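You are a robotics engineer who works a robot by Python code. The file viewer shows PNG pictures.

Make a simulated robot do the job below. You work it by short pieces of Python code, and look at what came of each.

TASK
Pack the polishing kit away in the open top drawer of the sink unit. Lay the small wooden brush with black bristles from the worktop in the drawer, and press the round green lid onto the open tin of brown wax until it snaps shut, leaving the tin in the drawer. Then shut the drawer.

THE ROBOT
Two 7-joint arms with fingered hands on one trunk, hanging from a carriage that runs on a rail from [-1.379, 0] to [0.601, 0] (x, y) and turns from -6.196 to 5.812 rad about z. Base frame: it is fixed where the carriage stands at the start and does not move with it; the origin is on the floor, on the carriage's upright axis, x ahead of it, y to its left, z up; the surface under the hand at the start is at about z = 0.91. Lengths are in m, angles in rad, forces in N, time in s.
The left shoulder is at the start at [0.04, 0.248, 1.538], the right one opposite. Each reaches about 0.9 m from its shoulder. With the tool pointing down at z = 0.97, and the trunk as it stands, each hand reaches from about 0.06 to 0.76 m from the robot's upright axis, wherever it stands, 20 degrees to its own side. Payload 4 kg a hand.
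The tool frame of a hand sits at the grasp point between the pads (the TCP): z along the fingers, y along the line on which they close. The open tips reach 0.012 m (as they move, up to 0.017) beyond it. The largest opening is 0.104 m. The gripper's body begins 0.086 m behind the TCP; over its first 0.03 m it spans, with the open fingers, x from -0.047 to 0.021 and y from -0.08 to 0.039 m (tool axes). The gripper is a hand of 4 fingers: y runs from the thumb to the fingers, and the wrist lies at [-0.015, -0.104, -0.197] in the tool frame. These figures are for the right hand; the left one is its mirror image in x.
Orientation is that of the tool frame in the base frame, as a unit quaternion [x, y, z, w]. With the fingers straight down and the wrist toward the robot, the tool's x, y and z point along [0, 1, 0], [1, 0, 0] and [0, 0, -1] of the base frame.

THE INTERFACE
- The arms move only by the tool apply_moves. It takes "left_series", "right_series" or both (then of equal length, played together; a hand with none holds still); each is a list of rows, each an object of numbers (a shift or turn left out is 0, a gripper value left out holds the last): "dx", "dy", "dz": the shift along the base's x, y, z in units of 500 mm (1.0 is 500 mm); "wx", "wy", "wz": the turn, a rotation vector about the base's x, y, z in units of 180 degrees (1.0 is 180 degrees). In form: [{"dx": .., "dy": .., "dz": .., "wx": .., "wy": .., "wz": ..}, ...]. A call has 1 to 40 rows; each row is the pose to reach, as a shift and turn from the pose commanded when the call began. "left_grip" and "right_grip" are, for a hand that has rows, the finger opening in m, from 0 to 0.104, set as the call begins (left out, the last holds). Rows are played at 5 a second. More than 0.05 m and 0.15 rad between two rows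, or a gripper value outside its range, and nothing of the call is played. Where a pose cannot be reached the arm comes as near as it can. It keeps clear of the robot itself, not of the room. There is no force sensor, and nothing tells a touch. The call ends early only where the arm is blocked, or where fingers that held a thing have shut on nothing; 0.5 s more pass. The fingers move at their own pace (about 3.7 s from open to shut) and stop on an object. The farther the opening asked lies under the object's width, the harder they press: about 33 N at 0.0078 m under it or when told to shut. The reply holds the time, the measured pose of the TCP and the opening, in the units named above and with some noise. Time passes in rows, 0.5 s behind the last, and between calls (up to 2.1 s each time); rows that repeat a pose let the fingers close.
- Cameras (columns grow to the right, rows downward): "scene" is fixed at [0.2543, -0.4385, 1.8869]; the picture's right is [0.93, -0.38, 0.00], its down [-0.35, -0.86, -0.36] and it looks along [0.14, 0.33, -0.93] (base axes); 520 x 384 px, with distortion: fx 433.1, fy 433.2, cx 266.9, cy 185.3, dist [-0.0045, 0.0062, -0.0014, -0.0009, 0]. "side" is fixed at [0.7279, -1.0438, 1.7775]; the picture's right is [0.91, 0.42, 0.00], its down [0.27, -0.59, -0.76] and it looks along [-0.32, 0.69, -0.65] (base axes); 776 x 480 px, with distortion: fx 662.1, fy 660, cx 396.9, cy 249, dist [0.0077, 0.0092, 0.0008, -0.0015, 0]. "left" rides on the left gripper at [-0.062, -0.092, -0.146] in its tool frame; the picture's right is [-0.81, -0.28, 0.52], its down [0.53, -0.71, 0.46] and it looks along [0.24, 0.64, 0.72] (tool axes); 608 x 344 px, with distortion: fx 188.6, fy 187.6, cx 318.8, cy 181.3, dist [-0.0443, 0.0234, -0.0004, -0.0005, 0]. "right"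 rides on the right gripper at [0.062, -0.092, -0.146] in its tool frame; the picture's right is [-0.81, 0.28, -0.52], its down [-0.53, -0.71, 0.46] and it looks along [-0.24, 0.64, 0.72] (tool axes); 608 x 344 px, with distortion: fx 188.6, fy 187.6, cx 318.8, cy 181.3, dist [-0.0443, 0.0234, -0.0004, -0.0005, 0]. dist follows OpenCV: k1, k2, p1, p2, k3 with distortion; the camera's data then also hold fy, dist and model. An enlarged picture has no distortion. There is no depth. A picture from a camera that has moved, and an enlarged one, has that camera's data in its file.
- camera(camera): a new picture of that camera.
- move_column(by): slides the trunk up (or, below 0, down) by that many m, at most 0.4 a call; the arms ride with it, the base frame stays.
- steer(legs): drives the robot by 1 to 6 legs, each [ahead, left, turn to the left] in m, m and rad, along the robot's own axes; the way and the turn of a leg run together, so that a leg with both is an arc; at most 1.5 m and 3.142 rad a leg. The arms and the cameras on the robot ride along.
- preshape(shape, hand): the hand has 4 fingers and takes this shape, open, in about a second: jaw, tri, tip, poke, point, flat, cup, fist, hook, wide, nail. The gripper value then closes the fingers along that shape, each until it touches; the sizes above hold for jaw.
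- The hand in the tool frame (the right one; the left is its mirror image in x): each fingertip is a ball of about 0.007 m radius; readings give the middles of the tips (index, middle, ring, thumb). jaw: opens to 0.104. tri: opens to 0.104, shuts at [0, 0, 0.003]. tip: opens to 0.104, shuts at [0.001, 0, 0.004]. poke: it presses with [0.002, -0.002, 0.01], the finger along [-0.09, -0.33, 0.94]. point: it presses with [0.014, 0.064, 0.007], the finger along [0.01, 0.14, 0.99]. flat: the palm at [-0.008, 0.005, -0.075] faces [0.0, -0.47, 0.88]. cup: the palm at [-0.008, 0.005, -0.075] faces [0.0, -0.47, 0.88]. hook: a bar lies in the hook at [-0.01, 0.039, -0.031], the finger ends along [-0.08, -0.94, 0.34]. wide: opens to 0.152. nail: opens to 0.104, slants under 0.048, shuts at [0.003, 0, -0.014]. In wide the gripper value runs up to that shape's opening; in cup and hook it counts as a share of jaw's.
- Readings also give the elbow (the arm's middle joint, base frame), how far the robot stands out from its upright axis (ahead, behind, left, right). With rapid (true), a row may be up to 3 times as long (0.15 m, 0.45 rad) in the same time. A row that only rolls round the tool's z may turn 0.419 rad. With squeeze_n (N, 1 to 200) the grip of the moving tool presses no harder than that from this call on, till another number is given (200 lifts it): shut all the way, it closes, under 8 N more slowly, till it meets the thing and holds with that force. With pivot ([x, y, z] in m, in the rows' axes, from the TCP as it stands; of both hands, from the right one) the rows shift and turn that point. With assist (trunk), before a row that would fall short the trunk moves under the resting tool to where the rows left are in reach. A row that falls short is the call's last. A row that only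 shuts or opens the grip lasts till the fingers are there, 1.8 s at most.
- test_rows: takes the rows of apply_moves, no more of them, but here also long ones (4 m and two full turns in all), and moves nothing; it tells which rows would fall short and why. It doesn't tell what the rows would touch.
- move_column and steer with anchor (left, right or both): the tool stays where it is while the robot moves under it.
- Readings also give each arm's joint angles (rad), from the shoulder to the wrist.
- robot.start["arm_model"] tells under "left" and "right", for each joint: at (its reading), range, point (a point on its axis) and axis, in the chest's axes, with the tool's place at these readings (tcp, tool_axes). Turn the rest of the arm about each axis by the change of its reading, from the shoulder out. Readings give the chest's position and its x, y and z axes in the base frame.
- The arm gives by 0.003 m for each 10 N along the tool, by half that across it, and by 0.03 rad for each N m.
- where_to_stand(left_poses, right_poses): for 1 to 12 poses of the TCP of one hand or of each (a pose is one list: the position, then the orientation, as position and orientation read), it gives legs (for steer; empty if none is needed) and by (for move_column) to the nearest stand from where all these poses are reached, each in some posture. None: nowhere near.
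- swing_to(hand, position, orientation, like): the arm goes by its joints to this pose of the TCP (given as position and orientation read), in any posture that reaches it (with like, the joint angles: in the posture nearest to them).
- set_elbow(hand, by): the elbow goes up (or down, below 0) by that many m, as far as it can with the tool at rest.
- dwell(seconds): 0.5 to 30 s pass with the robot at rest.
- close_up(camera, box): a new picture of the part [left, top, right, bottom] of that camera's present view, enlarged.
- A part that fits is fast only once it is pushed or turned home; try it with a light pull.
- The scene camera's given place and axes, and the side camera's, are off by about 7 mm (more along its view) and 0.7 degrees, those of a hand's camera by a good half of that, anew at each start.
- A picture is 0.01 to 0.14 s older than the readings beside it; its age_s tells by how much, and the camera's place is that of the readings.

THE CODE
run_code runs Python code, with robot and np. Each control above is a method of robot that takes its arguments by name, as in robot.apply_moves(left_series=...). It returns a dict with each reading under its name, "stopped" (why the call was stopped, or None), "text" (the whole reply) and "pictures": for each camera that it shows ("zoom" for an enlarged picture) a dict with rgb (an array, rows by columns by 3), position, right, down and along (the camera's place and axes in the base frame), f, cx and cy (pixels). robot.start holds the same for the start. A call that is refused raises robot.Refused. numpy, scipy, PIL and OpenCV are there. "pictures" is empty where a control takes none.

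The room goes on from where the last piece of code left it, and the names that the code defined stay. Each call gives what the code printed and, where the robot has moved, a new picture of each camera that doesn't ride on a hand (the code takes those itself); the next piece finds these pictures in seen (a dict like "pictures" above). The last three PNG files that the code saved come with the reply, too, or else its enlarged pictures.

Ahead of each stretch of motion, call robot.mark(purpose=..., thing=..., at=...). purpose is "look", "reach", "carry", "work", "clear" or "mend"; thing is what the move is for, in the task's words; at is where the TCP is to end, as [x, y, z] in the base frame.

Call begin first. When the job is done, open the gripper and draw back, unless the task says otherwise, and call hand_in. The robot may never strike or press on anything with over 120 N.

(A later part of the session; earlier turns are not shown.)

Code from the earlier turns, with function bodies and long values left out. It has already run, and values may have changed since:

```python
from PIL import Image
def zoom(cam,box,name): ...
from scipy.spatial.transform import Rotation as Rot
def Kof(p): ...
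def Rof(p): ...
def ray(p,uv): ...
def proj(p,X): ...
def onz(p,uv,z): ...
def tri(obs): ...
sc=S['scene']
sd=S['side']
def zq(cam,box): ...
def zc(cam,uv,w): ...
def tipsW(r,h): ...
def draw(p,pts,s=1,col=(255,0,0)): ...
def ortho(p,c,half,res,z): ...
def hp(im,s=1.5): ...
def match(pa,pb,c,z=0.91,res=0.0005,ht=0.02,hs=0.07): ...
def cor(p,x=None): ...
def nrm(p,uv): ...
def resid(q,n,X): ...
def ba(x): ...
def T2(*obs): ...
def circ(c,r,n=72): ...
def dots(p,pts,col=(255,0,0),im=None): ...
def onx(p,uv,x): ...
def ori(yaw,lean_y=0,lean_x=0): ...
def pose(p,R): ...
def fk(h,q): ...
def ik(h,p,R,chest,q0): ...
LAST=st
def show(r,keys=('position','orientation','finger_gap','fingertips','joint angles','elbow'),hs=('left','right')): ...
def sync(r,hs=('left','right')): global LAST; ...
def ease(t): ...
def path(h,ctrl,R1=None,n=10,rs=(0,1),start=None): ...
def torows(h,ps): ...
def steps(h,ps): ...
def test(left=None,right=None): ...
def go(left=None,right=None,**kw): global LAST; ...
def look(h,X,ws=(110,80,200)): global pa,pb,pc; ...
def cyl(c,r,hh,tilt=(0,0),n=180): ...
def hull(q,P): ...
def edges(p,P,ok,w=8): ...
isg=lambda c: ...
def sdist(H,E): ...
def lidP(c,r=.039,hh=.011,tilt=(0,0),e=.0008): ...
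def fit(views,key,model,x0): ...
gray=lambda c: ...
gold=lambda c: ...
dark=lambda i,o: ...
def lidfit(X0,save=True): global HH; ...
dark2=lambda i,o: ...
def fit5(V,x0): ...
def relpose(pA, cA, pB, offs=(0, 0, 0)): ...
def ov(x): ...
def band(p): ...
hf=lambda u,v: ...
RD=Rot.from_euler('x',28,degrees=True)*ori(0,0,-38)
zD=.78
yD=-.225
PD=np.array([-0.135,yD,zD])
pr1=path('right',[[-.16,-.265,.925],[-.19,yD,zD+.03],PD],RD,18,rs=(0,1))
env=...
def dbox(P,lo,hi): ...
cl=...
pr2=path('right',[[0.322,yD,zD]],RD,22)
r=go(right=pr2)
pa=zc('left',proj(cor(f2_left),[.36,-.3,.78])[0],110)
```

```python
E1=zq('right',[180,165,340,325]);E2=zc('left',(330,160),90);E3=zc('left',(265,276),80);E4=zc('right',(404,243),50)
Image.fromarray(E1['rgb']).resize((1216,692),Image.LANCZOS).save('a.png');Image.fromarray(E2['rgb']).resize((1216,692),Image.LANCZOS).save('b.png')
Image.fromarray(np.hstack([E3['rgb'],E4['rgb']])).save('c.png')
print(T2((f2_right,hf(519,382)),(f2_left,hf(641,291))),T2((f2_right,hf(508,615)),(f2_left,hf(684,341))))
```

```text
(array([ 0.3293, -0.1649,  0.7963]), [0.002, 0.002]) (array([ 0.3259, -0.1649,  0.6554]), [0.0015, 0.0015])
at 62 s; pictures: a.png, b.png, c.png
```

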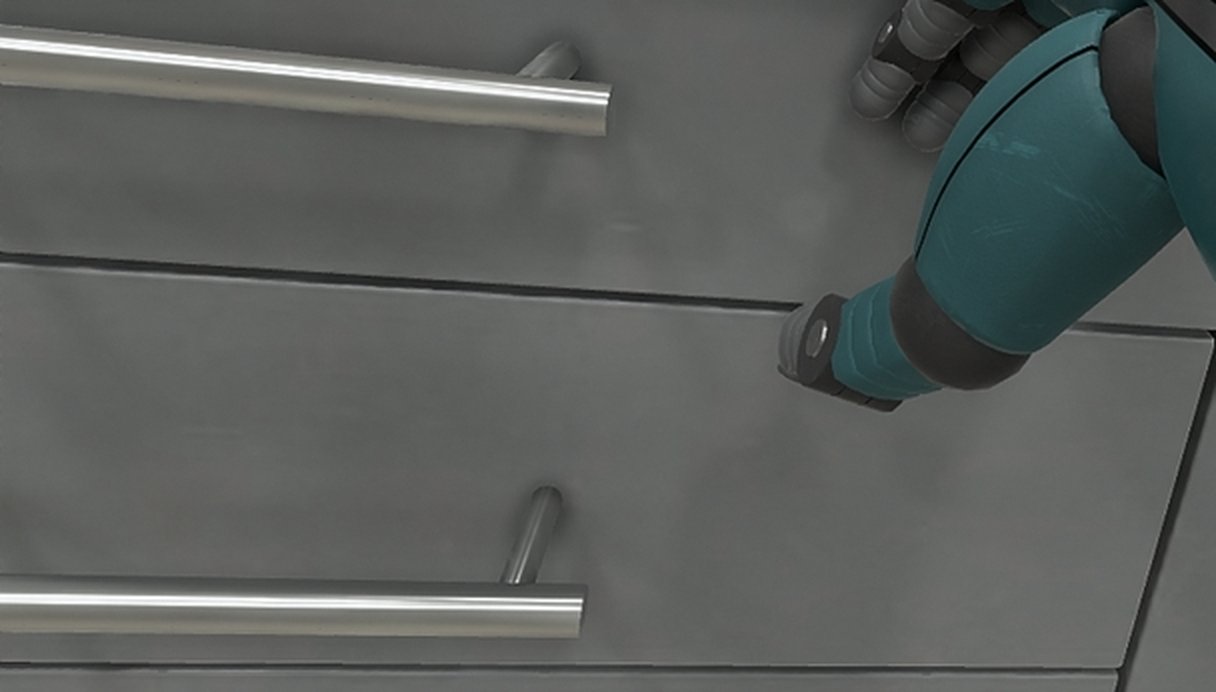

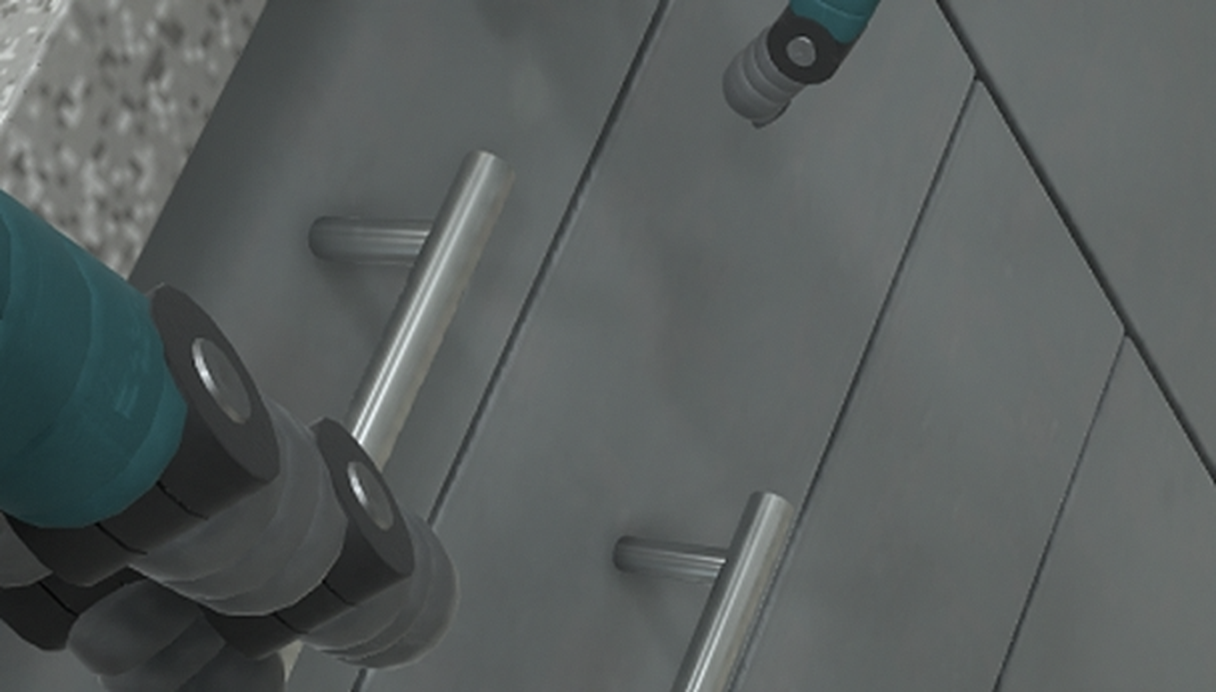

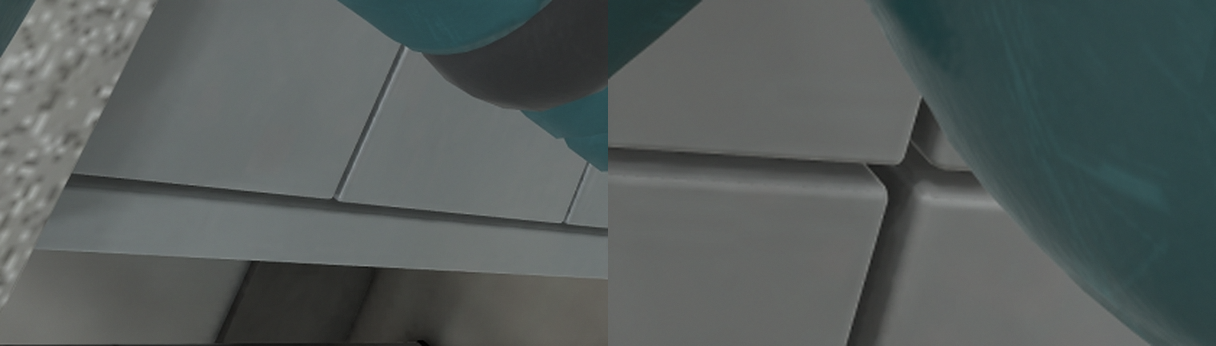

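```python
PE=np.array([0.16,-0.25,0.86])
robot.mark(purpose='clear',thing='top drawer',at=PE.tolist())
r=go(right=path('right',[[.27,-.227,.785]],RD,3))
r=go(right=path('right',[[.21,-.235,.80],PE],RD,6),right_grip=0.104)
E5=zc('left',(265,276),80);E6=zc('left',(340,125),100)
Image.fromarray(np.hstack([E5['rgb'],E6['rgb']])).save('a.png')
f=robot.camera(camera='right')['pictures']['right'];Image.fromarray(f['rgb']).resize((1216,688),Image.LANCZOS).save('b.png')
f=robot.camera(camera='side')['pictures']['side'];Image.fromarray(np.hstack([sd['rgb'][:,400:],f['rgb'][:,400:]])).save('c.png')
```

```text
t 62.7 stopped None base [-0.3276, 0.002, -0.004] chest [-0.3278, 0.0002, 1.3581]
right {'position': [0.2698, -0.2267, 0.7846], 'orientation': [0.703, 0.594, 0.386, 0.064], 'finger_gap': 0.0523, 'fingertips': [[0.0052, 0.0333, 0.0039], [-0.01, 0.0335, 0.0043], [-0.0274, 0.0328, 0.0004], [0.0002, -0.0344, 0.0026]], 'joint angles': [0.058, 0.042, 0.038, 1.068, 2.468, -0.279, -1.984], 'elbow': [-0.2377, -0.2635, 1.0347]}
   meas-cmd mm [-0.2  0.3 -0.4] deg [-0.1843 -0.288   0.0761]
t 64.4 stopped None base [-0.3276, 0.002, -0.004] chest [-0.3279, 0.0003, 1.3581]
right {'position': [0.1604, -0.2496, 0.8606], 'orientation': [0.703, 0.594, 0.386, 0.064], 'finger_gap': 0.0988, 'fingertips': [[0.0057, 0.0593, 0.0031], [-0.0111, 0.0582, 0.004], [-0.0279, 0.0594, -0.0003], [0.0007, -0.0592, 0.0021]], 'joint angles': [-0.375, 0.246, -0.047, 1.696, 2.445, -0.059, -1.738], 'elbow': [-0.3767, -0.3274, 1.0519]}
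   meas-cmd mm [0.4 0.4 0.6] deg [-0.1843 -0.288   0.0761]
at 64 s; pictures: scene, side, a.png, b.png, c.png
```

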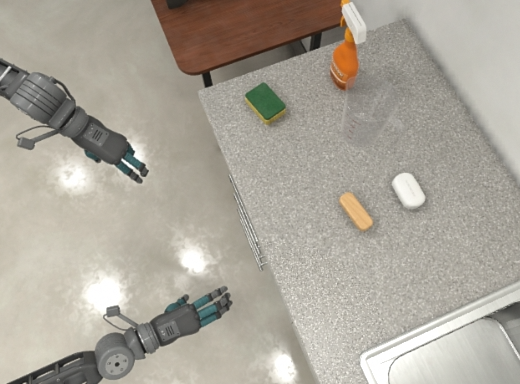

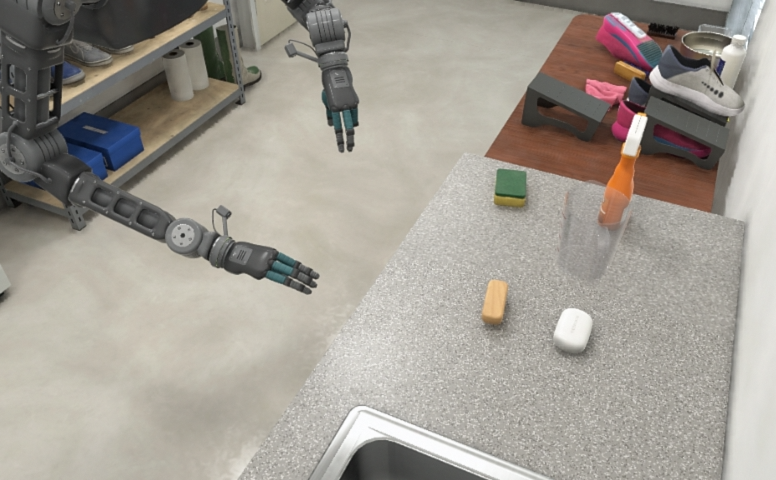

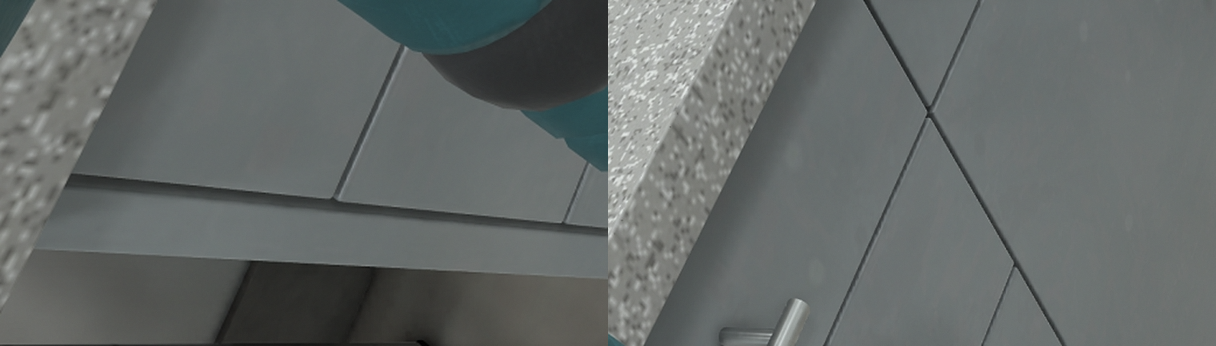

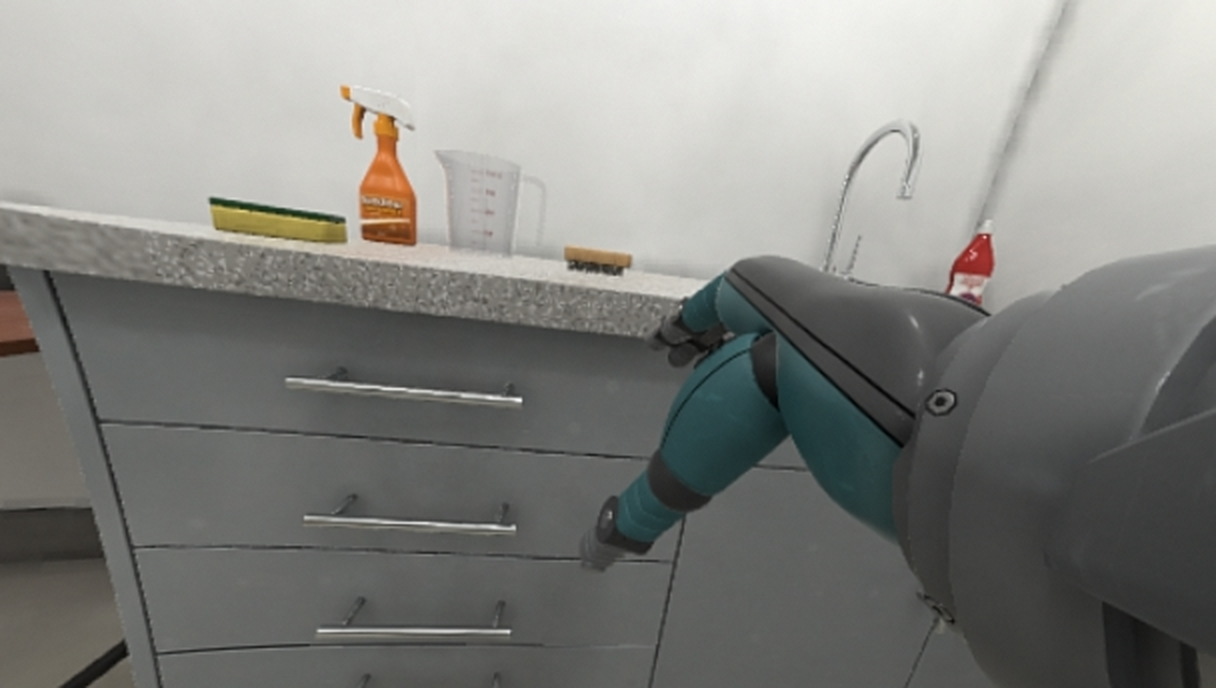

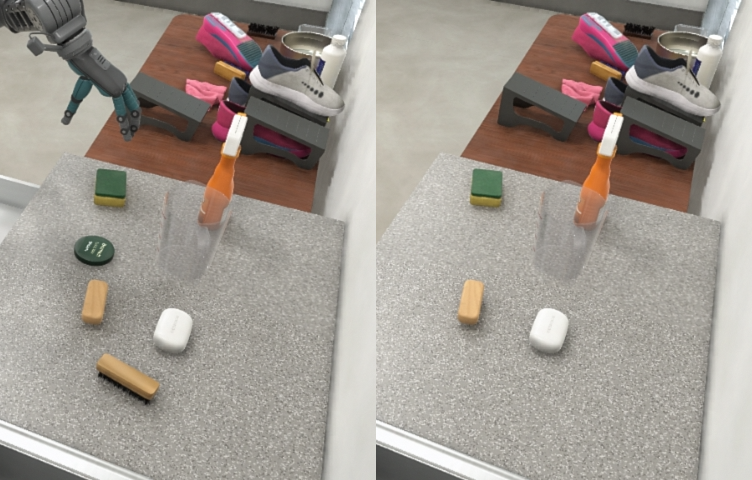

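```python
E7=zc('right',(299,130),60);Image.fromarray(E7['rgb']).resize((1216,692),Image.LANCZOS).save('a.png')
E8=zc('left',(251,105),60);Image.fromarray(E8['rgb']).resize((1216,692),Image.LANCZOS).save('b.png')
```

```text
at 64 s; pictures: a.png, b.png
```

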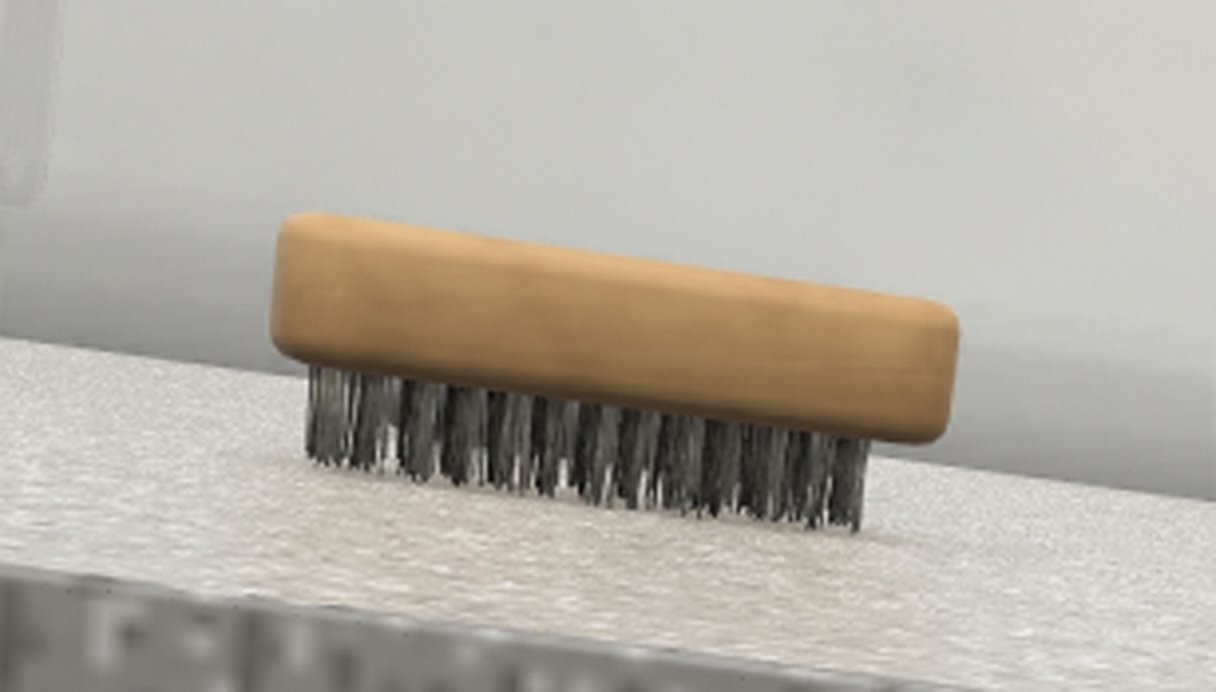

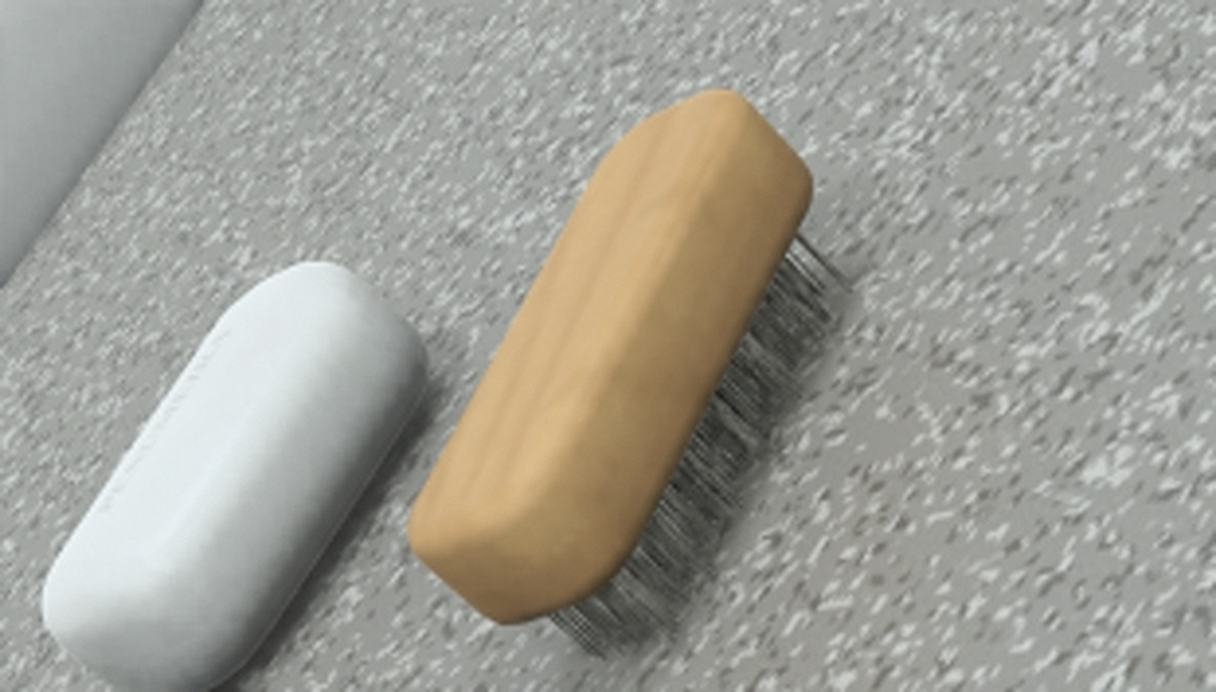

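Request:
hand_in()

```text
Handed in.
```

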